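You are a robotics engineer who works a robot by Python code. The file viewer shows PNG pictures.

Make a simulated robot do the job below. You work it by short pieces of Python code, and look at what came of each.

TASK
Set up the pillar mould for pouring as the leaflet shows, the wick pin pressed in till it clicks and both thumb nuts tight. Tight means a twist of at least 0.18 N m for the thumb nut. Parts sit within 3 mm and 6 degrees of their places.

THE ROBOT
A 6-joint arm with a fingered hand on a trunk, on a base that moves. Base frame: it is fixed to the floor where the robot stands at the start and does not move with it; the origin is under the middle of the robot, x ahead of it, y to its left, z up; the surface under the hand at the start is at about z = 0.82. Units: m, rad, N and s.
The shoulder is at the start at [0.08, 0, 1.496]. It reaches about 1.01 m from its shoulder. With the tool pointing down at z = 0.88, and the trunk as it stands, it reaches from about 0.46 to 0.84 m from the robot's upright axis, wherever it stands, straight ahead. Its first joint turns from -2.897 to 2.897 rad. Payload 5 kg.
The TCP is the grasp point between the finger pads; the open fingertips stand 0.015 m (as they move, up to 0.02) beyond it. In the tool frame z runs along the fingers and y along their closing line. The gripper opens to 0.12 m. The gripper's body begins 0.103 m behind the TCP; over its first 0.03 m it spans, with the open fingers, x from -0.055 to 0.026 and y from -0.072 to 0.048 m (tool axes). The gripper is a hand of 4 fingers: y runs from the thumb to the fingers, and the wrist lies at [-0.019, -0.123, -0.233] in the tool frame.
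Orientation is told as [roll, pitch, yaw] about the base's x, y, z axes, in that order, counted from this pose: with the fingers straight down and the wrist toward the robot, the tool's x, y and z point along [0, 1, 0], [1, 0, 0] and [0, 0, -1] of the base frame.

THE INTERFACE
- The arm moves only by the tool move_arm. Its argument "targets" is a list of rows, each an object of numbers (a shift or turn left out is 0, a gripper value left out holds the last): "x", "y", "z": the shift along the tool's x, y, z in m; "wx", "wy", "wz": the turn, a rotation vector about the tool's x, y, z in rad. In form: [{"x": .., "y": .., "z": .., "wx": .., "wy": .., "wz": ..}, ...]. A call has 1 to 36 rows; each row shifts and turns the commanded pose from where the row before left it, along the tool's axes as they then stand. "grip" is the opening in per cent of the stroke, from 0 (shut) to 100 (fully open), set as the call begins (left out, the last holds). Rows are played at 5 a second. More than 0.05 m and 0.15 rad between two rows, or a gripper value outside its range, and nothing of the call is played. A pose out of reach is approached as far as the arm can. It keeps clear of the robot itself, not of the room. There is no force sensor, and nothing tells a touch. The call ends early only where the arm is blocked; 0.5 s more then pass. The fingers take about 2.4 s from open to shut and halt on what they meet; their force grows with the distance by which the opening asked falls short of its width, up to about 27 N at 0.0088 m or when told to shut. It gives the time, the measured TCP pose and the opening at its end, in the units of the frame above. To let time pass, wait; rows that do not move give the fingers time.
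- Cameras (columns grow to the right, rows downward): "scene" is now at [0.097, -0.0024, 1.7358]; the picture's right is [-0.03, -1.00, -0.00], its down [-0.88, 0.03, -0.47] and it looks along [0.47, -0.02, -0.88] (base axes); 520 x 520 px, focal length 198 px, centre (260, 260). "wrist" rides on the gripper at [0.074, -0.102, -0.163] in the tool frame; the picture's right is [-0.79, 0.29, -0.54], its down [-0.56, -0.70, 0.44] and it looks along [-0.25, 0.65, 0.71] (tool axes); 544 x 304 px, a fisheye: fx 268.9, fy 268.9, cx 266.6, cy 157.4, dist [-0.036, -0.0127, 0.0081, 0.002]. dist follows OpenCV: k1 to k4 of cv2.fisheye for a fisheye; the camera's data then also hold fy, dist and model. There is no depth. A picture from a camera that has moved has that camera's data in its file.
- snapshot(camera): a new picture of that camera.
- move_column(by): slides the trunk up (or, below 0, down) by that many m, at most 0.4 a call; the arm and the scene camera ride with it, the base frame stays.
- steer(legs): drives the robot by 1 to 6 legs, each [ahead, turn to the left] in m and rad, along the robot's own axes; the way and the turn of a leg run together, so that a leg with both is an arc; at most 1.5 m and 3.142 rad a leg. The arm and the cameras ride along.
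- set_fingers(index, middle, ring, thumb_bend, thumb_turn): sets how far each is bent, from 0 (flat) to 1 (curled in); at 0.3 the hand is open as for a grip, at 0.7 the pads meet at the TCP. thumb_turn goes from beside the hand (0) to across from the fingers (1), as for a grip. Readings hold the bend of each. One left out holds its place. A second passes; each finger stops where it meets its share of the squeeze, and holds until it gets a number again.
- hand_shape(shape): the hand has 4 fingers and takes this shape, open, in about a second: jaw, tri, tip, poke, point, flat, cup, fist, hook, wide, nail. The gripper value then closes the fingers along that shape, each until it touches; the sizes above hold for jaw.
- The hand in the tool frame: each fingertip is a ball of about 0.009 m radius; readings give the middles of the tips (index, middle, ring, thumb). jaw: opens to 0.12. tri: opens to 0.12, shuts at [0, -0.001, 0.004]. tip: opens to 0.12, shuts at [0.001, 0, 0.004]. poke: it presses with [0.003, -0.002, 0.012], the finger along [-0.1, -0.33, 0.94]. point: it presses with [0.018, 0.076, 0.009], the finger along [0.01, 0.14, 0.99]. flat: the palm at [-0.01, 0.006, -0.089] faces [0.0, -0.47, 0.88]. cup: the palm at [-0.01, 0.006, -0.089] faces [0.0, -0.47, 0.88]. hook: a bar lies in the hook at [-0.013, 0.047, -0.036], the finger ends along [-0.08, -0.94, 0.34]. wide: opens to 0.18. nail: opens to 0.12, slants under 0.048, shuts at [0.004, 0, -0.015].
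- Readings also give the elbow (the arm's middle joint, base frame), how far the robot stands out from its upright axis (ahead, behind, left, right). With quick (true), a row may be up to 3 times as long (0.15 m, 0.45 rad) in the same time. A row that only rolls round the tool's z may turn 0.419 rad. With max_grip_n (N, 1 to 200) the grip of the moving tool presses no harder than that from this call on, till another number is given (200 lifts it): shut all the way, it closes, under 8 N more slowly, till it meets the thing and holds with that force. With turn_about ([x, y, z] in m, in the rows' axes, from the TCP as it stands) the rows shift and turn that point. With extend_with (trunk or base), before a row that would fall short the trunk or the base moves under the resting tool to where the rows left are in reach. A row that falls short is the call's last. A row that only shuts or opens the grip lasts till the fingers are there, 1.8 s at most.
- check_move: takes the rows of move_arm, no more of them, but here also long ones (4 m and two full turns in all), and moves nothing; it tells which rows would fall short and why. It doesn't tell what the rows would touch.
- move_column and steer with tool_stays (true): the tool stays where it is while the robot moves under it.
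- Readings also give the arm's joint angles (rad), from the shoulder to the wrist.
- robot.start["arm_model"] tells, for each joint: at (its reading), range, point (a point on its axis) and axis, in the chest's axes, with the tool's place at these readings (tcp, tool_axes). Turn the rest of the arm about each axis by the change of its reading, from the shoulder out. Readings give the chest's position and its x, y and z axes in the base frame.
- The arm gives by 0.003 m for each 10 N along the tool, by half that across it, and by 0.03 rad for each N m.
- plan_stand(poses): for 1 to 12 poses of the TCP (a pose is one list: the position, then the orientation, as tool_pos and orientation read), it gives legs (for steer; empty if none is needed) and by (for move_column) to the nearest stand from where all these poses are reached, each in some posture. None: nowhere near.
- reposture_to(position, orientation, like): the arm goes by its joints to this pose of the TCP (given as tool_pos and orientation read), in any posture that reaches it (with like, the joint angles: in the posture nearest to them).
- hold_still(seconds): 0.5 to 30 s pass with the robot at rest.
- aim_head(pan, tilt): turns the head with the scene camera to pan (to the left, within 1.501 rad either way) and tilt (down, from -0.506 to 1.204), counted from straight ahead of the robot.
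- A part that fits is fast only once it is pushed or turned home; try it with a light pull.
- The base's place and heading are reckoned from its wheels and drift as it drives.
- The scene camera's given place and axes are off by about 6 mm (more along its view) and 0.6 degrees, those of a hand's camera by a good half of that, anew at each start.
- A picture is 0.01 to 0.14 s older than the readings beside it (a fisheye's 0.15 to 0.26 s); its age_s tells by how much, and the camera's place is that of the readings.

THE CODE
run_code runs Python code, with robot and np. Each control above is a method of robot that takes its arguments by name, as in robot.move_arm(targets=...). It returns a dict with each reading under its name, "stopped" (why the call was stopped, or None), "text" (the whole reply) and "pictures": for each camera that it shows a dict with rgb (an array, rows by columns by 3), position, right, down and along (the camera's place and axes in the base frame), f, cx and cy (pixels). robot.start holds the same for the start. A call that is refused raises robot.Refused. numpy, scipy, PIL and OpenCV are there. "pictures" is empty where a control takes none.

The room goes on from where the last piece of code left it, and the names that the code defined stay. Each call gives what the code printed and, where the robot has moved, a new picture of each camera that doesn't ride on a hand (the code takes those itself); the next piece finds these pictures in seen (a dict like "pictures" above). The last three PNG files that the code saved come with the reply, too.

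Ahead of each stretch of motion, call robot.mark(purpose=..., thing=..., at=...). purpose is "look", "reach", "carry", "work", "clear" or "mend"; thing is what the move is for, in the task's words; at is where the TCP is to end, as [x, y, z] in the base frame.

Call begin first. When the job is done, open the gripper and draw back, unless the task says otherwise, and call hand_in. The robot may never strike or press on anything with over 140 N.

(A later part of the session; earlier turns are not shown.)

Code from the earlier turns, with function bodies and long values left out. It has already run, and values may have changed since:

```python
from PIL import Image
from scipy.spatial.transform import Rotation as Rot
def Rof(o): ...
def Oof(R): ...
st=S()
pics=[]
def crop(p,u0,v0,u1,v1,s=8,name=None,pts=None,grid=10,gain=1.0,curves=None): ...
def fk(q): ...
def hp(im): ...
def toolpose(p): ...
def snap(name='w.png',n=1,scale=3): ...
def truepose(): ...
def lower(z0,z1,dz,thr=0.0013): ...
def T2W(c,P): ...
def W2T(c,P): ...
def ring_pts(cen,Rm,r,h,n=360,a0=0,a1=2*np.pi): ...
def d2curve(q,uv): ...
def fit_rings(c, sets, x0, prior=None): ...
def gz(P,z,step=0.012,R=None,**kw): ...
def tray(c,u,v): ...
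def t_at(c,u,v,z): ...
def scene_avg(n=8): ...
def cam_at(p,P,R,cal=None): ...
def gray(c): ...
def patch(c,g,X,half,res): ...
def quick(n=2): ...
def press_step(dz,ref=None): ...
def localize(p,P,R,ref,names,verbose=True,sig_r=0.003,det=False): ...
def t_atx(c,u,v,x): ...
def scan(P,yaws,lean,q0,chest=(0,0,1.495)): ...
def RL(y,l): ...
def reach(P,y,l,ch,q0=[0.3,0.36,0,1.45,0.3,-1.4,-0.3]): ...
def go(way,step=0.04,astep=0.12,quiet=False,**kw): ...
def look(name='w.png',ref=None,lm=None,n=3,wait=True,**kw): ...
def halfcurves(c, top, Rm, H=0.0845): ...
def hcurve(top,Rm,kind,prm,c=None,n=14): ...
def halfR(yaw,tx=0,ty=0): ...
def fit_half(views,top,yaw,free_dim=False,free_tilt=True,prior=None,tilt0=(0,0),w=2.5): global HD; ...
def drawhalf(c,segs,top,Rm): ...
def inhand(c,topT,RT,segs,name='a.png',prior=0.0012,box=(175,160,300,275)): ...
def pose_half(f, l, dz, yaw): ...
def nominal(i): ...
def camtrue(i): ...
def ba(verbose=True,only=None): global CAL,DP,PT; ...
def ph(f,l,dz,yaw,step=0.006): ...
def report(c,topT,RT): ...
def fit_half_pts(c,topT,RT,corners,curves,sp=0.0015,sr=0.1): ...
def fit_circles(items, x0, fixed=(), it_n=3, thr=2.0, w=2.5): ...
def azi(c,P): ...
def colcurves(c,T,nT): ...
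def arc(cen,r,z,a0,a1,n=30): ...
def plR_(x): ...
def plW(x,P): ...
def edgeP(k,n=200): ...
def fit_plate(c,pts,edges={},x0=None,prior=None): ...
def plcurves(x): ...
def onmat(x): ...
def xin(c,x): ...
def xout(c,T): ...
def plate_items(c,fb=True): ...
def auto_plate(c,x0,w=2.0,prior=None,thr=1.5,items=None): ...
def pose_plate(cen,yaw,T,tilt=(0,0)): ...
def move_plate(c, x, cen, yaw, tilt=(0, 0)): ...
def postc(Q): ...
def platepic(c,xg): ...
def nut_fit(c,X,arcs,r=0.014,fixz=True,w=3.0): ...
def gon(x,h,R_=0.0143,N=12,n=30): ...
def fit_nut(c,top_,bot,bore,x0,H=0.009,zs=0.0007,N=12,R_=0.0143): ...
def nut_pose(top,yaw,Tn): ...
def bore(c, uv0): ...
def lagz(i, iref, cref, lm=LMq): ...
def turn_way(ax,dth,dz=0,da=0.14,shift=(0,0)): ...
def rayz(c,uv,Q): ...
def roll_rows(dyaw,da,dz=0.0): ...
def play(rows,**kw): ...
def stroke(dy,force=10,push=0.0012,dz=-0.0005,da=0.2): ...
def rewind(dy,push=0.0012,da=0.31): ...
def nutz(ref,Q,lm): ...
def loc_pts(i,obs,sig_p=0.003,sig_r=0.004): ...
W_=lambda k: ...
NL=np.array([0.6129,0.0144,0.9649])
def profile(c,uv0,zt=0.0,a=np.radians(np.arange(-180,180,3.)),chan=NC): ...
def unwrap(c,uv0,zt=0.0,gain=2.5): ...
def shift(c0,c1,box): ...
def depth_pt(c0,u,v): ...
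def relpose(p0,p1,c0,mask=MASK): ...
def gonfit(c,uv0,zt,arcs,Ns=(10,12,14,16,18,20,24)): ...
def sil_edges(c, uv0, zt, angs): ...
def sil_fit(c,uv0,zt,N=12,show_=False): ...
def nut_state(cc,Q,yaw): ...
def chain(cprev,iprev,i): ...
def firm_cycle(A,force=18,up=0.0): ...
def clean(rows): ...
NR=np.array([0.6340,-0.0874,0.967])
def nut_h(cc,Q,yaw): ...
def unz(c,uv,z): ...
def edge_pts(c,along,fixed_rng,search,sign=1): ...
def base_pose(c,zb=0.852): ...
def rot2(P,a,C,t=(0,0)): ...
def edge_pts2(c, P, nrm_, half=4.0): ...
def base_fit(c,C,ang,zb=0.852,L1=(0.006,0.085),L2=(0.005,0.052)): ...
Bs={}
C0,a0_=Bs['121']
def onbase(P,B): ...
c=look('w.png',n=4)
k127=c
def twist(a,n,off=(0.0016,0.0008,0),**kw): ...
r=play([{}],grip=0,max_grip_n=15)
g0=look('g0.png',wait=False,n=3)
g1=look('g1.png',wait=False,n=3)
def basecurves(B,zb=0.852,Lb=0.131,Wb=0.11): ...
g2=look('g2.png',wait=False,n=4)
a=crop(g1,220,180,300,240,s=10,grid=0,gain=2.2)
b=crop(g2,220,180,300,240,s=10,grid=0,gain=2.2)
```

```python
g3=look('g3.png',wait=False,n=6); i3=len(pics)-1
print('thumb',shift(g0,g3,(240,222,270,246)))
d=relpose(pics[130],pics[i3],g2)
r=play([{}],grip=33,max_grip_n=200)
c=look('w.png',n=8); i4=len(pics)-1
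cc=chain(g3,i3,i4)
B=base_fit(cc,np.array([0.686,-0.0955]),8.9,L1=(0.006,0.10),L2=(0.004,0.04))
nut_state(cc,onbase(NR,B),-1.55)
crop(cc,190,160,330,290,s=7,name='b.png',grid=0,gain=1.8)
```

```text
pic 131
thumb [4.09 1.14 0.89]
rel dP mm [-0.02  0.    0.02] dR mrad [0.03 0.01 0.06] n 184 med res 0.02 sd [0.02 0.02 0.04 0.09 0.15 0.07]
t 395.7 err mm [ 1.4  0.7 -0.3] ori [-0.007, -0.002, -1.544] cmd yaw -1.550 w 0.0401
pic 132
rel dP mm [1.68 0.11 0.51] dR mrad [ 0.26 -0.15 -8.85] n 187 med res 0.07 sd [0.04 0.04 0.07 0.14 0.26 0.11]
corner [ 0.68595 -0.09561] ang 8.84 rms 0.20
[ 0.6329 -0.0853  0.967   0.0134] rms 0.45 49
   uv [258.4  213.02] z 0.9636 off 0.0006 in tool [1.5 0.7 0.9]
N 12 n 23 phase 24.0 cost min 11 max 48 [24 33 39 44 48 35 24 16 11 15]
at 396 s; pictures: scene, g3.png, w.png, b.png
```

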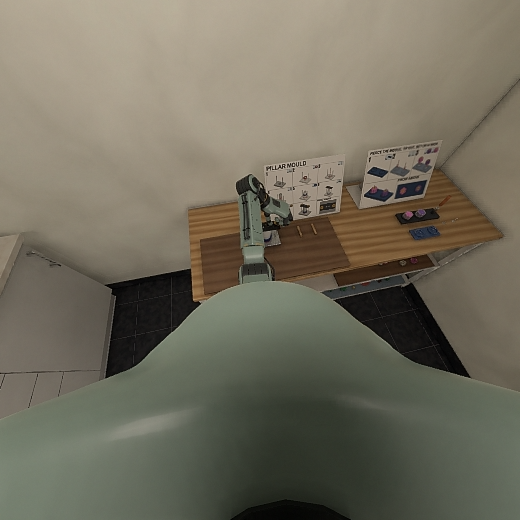

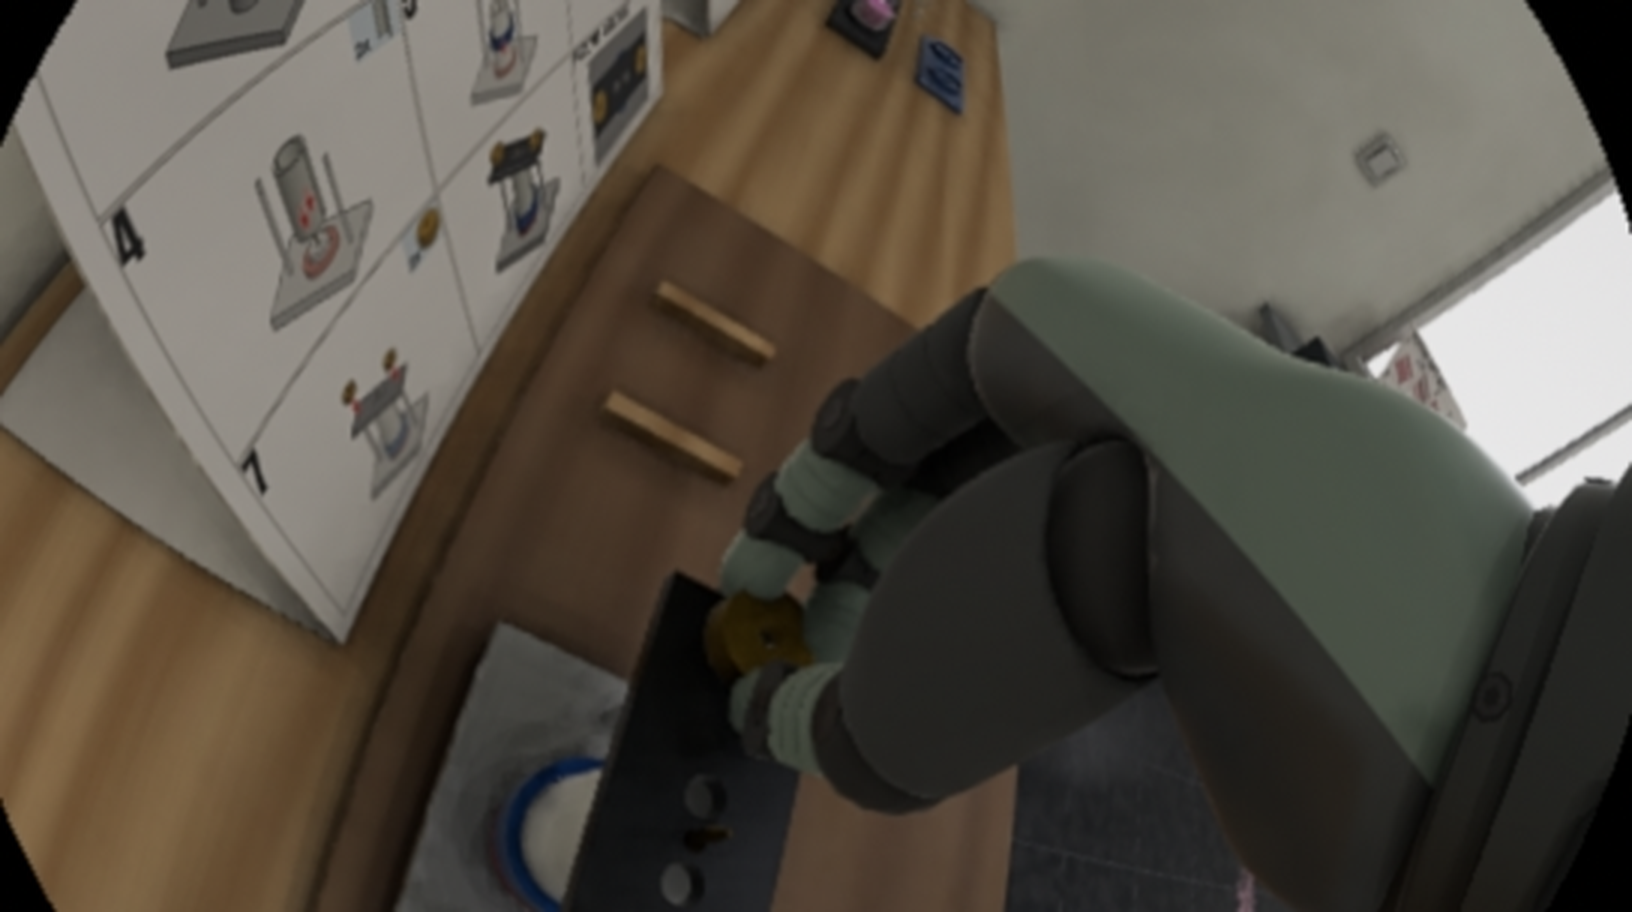

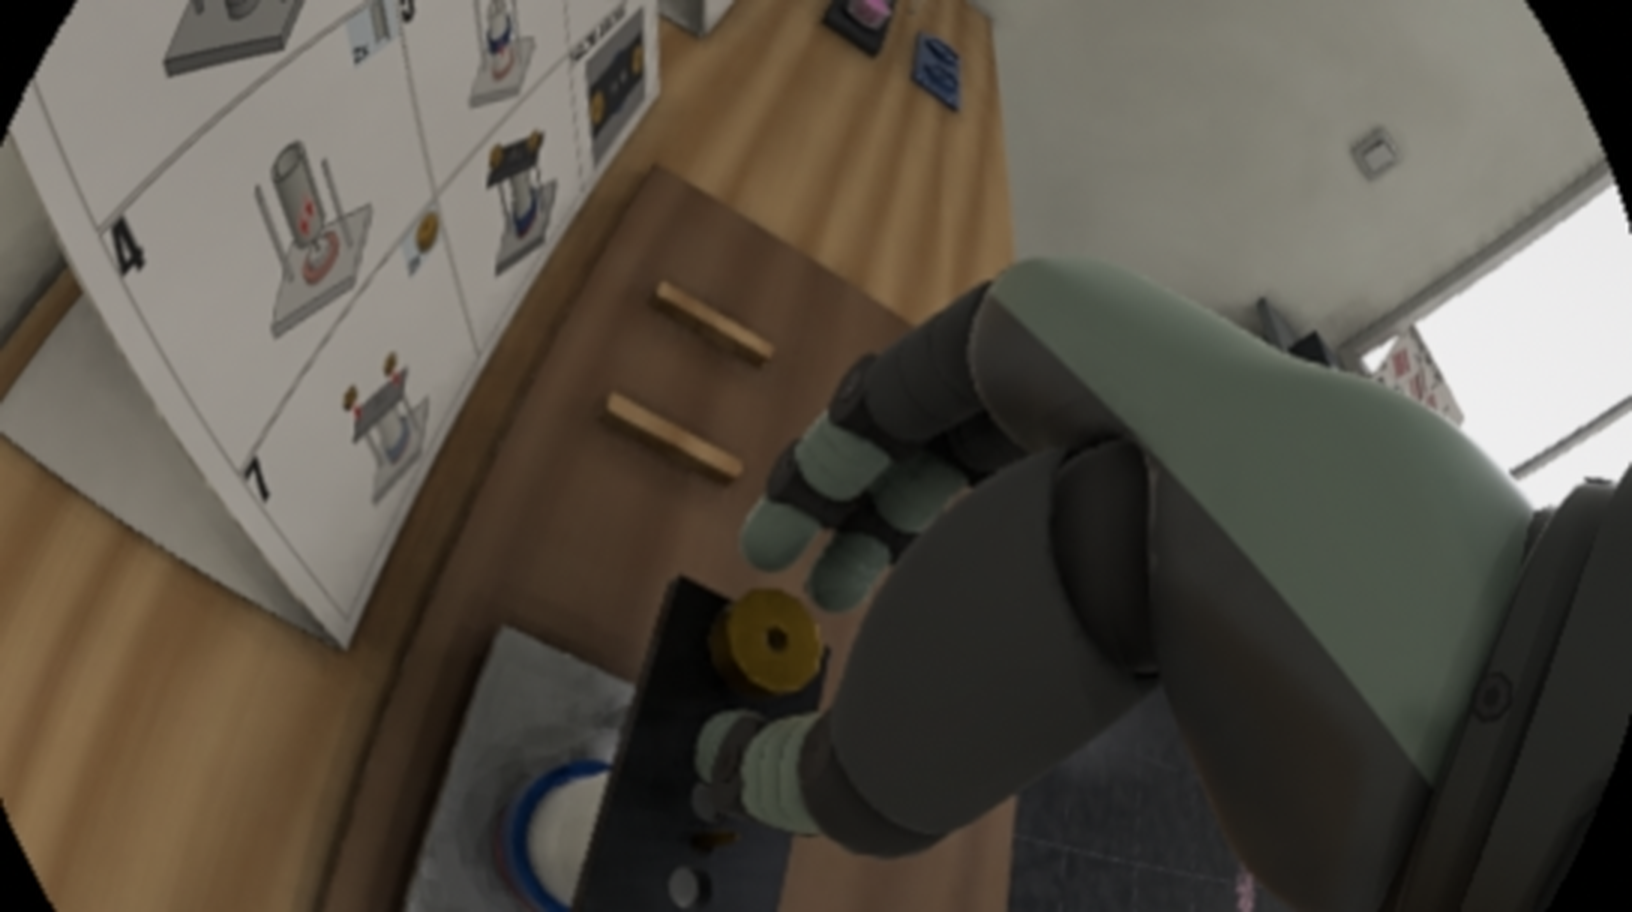

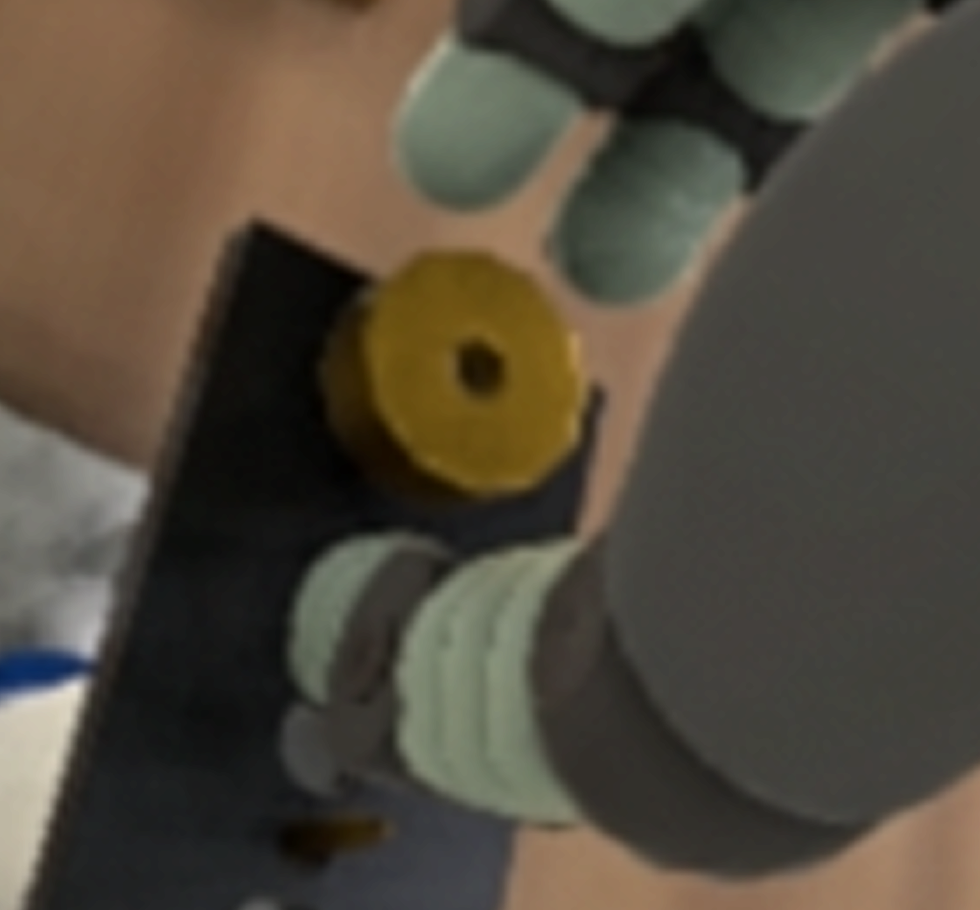

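```python
k132=cc
dv=rot2(np.r_[NL[:2]-NR[:2],0],np.radians(B[1]-a0_),np.zeros(2))
NRt=st.p+st.R@np.array([0.0015,0.0007,0]); NLn=NRt+dv; print(NRt,NLn,st.p)
```

```text
[ 0.63019313 -0.0877135   0.964     ] [0.61373431 0.0149391  0.964     ] [ 0.6286789  -0.08704484  0.964     ]
at 396 s; pictures: none, as the robot has not moved
```

```python
off=np.array([0.0010,0.0008,0]); YL=1.0
tgt=np.r_[NLn[:2],0.9642]-Rof([0,0,YL])@off; p0=st.p.copy()
robot.mark(purpose='reach',thing='thumb nut',at=[float(v) for v in np.round(tgt,4)])
def mixp(f,z): return np.r_[p0[:2]+(tgt[:2]-p0[:2])*f,z]
way=[(mixp(0,0.986),Rof([0,0,-1.13])),(mixp(0.12,0.995),Rof([0,0,-0.85])),(mixp(0.5,0.998),Rof([0,0,-0.27])),(mixp(0.9,0.995),Rof([0,0,0.3])),(mixp(1,0.986),Rof([0,0,0.58])),(tgt,Rof([0,0,YL]),0.008)]
r=go(way,step=0.02,astep=0.146,grip=33)
c=look('w.png',n=6); iL=len(pics)-1
z,ih=nut_h(c,NLn,YL)
crop(c,190,160,330,290,s=7,name='b.png',grid=0,gain=1.5)
```

```text
t 400.2 pos [0.6156, 0.0136, 0.964] ori [0.008, 0.001, 1.007] w 0.0411 stop None 
  q [0.183, 0.48, 0.0, 1.452, 0.597, -1.649, -1.052] bend [0.57, 0.56, 0.95, 0.55, 1.0] chest [-0.0581, 0.0002, 1.4571]
  err mm [ 1.5 -0.1 -0.2] ang [0.003 0.007 0.007]
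pic 133
[0.6124 0.0146 0.964  0.0139] rms 0.34 47
   uv [257.73 212.84] z 0.9621 off 0.0002 in tool [1.  0.8 2.1]
at 401 s; pictures: scene, w.png, b.png
```

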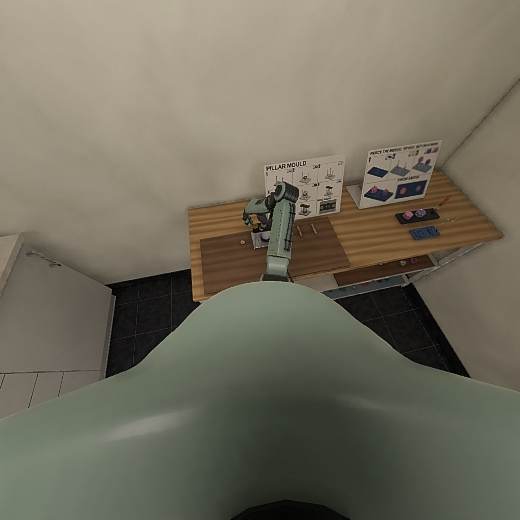

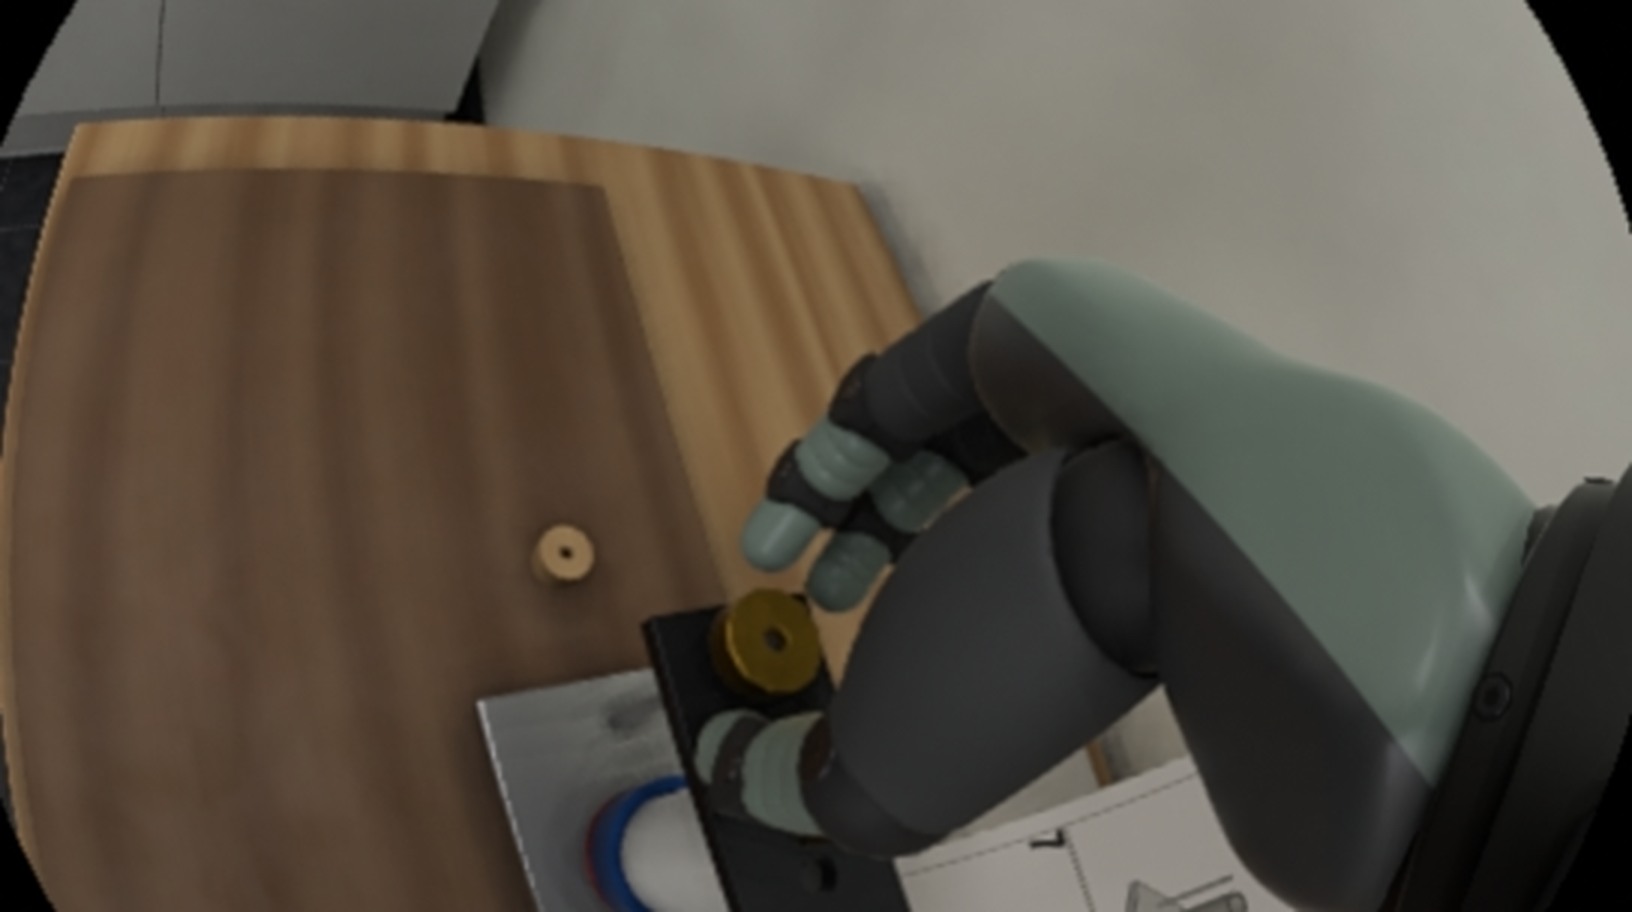

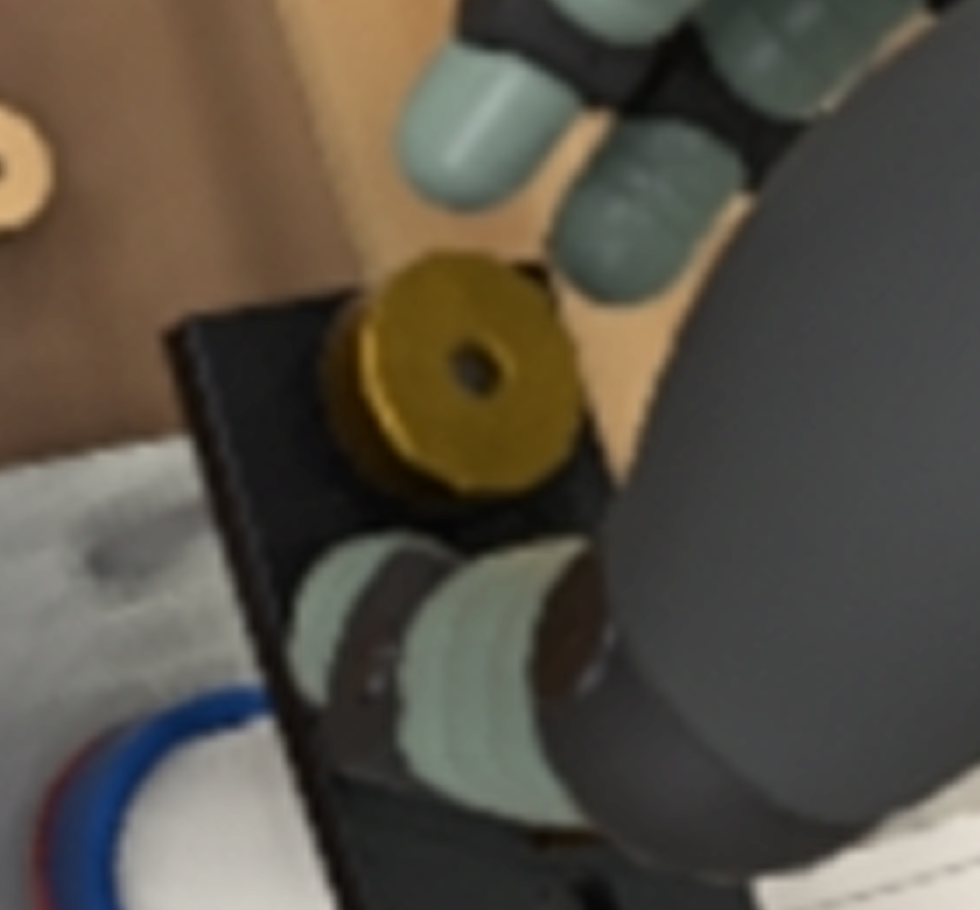

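```python
k133=c
robot.mark(purpose='work',thing='thumb nut',at=[float(v) for v in np.round(st.p,4)])
twist(0.75,6,off=(0.001,0.0008,0),grip=0,max_grip_n=15)
h1=look('g1.png',wait=False,n=4)
print('thumb',shift(g0,h1,(240,222,270,246)))
a=crop(g0,200,170,320,290,s=7,grid=10,gain=1.8); b=crop(h1,200,170,320,290,s=7,grid=10,gain=1.8)
Image.fromarray(np.hstack([a,b])).save('a.png')
```

```text
t 403.2 stopped None err mm [ 0.1 -1.6 -0.1] ori [0.003, -0.001, 0.259] cmd yaw 0.250 w 0.0166 [[0.0125, 0.0188, 0.0049], [-0.0121, 0.0148, 0.004], [-0.0324, -0.0051, -0.0775], [-0.0017, -0.0184, 0.003]]
pic 134
Traceback (most recent call last):
  File "code190", line 5, in <module>
    print('thumb',shift(g0,h1,(240,222,270,246)))
                  ~~~~~^^^^^^^^^^^^^^^^^^^^^^^^^
  File "code152", line 14, in shift
    di=(m[j,i-1]-m[j,i+1])/2/(m[j,i-1]-2*m[j,i]+m[j,i+1]); dj=(m[j-1,i]-m[j+1,i])/2/(m[j-1,i]-2*m[j,i]+m[j+1,i])
                                                                        ~^^^^^^^
IndexError: index 13 is out of bounds for axis 0 with size 13
at 403 s; pictures: scene, g1.png
```

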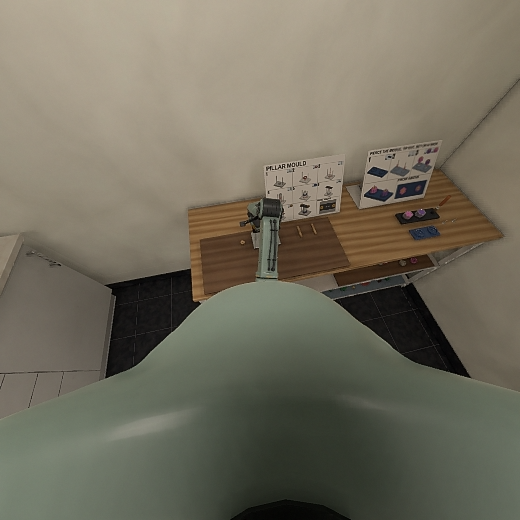

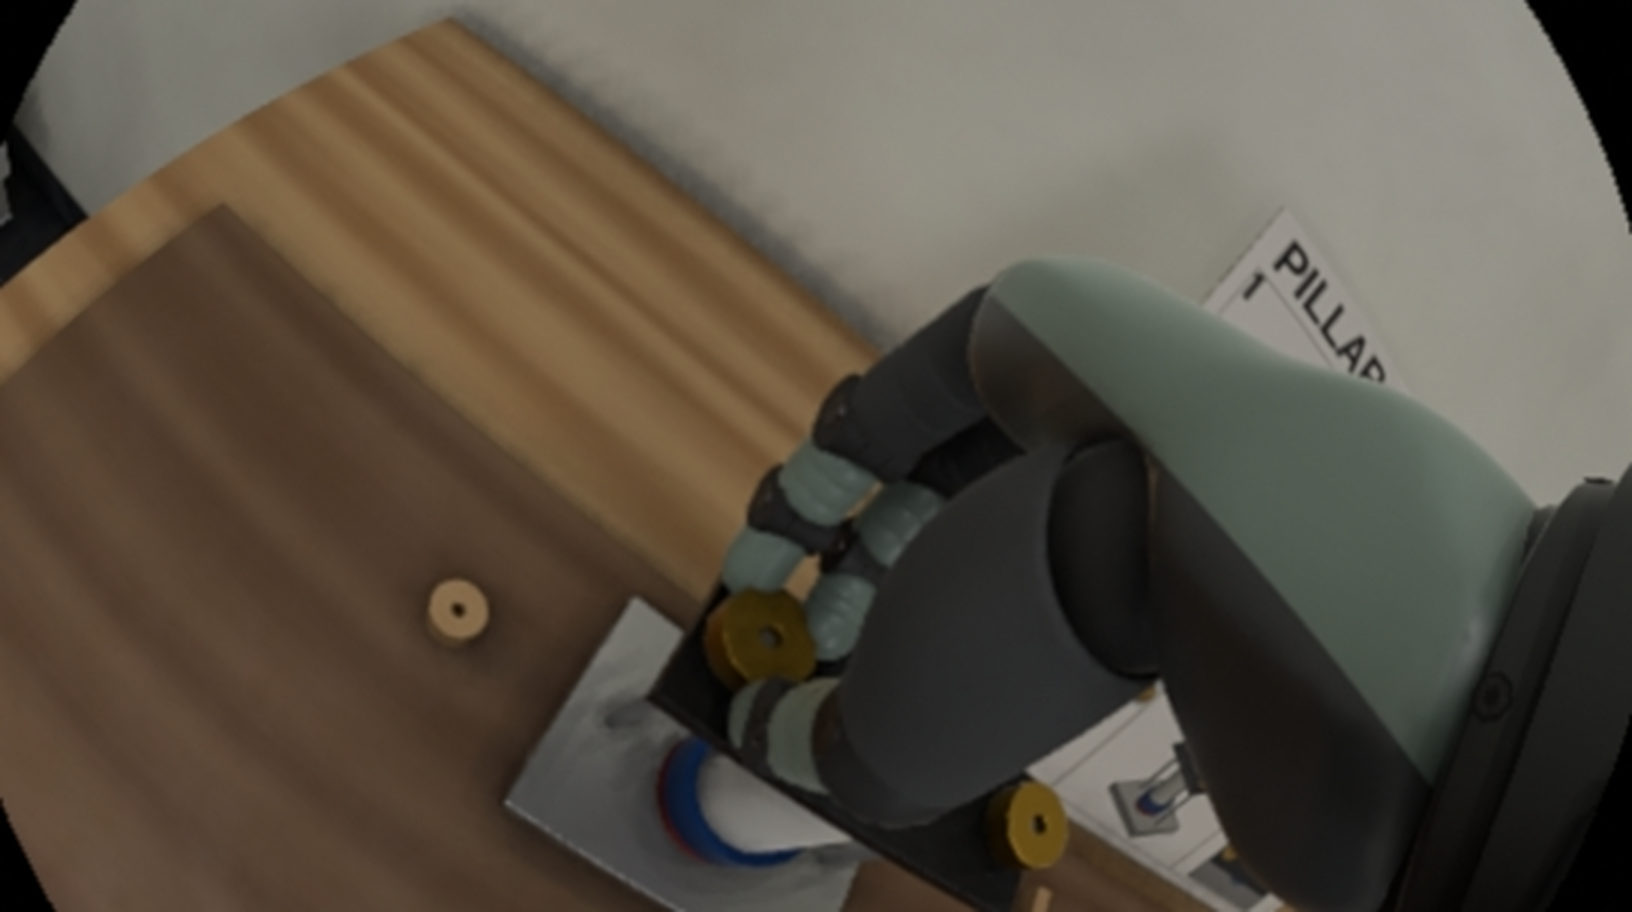

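```python
h2=look('g1.png',wait=False,n=6); ih2=len(pics)-1
ims=[crop(k,215,170,305,270,s=6,grid=10,gain=1.8) for k in (g0,g3,h2)]
Image.fromarray(np.hstack(ims)).save('a.png')
print(shift(g3,h2,(245,228,272,250)))
```

```text
pic 135
[-0.2   4.71  0.95]
at 403 s; pictures: g1.png, a.png
```

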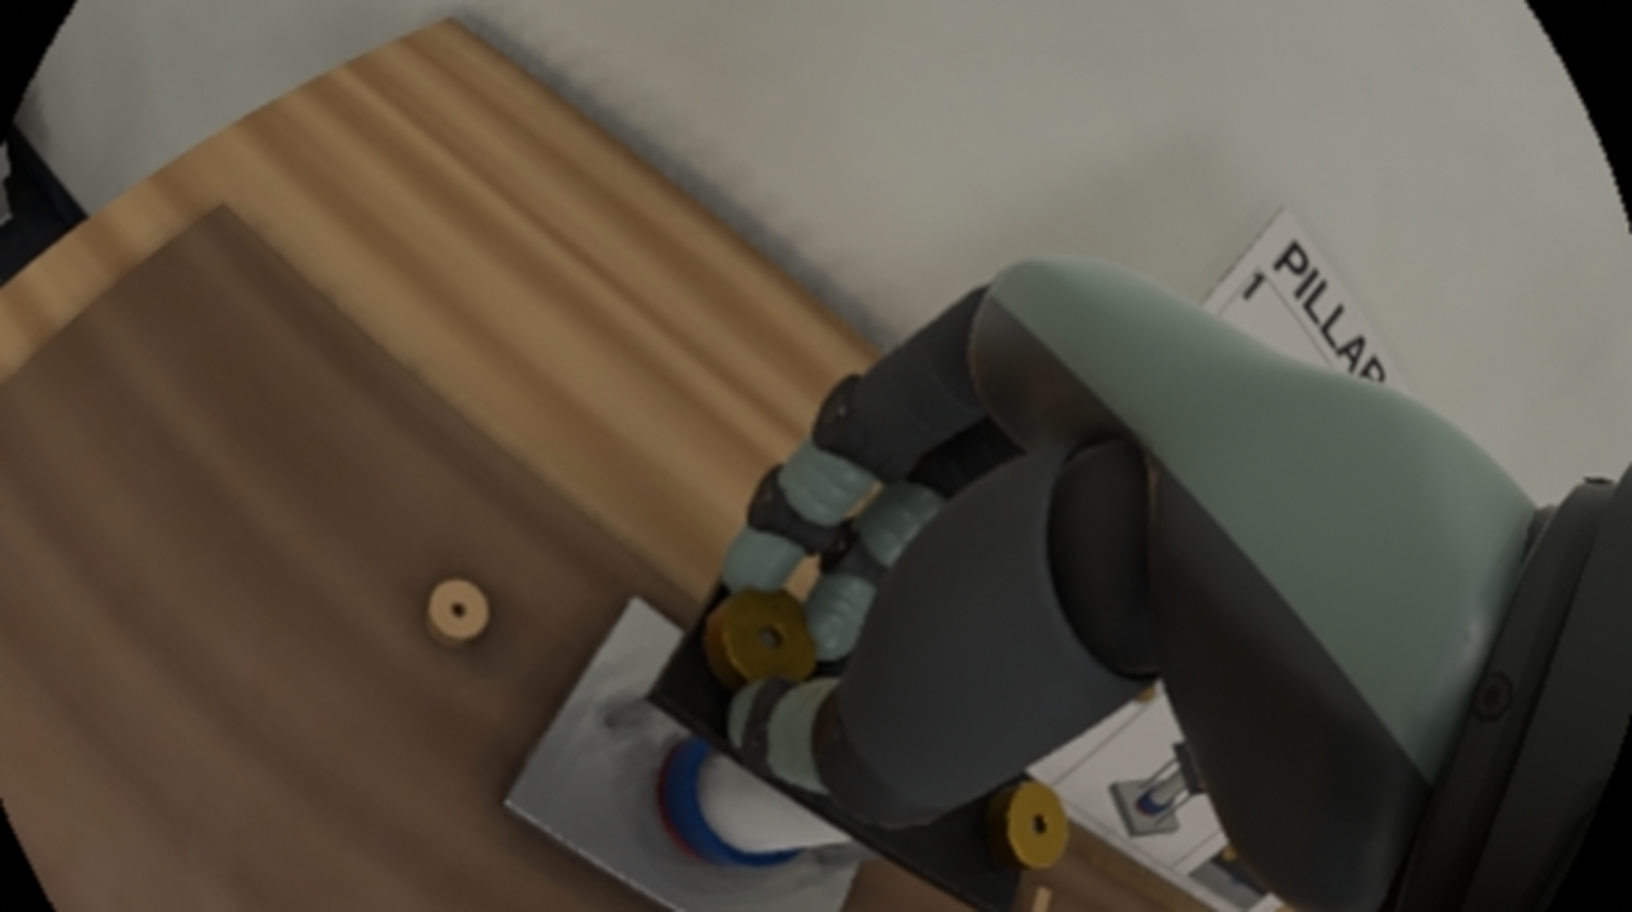

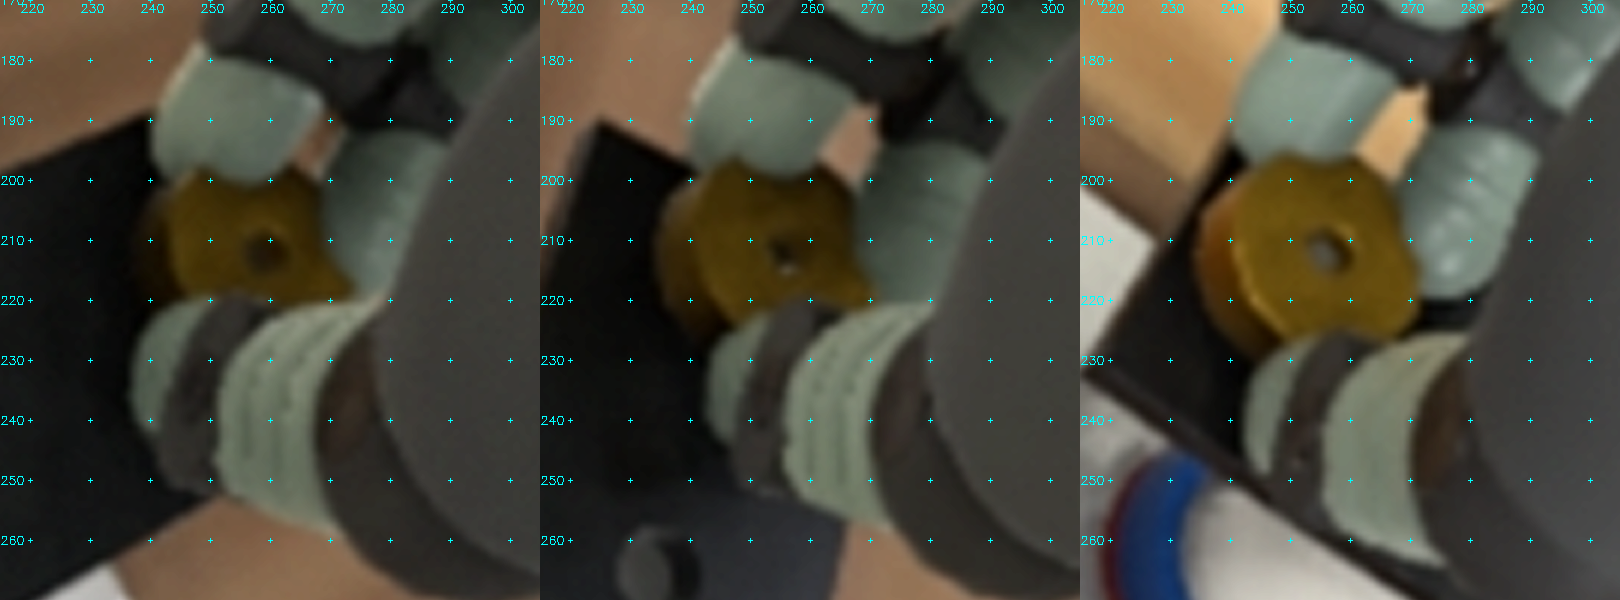

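```python
twist(0.36,3,off=(0.001,0.0008,0))
h3=look('g3.png',wait=False,n=8); i3=len(pics)-1
try: print('thumb vs loaded right',shift(g3,h3,(245,228,272,250)))
except Exception as e: print(e)
r=play([{}],grip=33,max_grip_n=200)
c=look('w.png',n=8); i4=len(pics)-1
cc=chain(h3,i3,i4)
ims=[crop(k,215,170,305,270,s=6,grid=10,gain=1.8) for k in (h2,h3,cc)]
Image.fromarray(np.hstack(ims)).save('a.png')
```

```text
t 404.3 stopped None err mm [-0.1 -2.9 -0.1] ori [0.002, 0.004, -0.104] cmd yaw -0.110 w 0.0175 [[0.0125, 0.0188, 0.0049], [-0.0109, 0.0151, 0.0042], [-0.0324, -0.0051, -0.0775], [0.0008, -0.0205, 0.0026]]
pic 136
thumb vs loaded right [-2.96  3.52  0.9 ]
t 406.0 err mm [ 0.2  0.5 -0.9] ori [0.002, 0.005, -0.104] cmd yaw -0.110 w 0.0401
pic 137
rel dP mm [ 0.16  1.93 -0.43] dR mrad [ 2.47 -0.48 -9.19] n 61 med res 0.03 sd [0.06 0.07 0.19 0.3  0.79 0.36]
at 407 s; pictures: scene, g3.png, w.png, a.png
```

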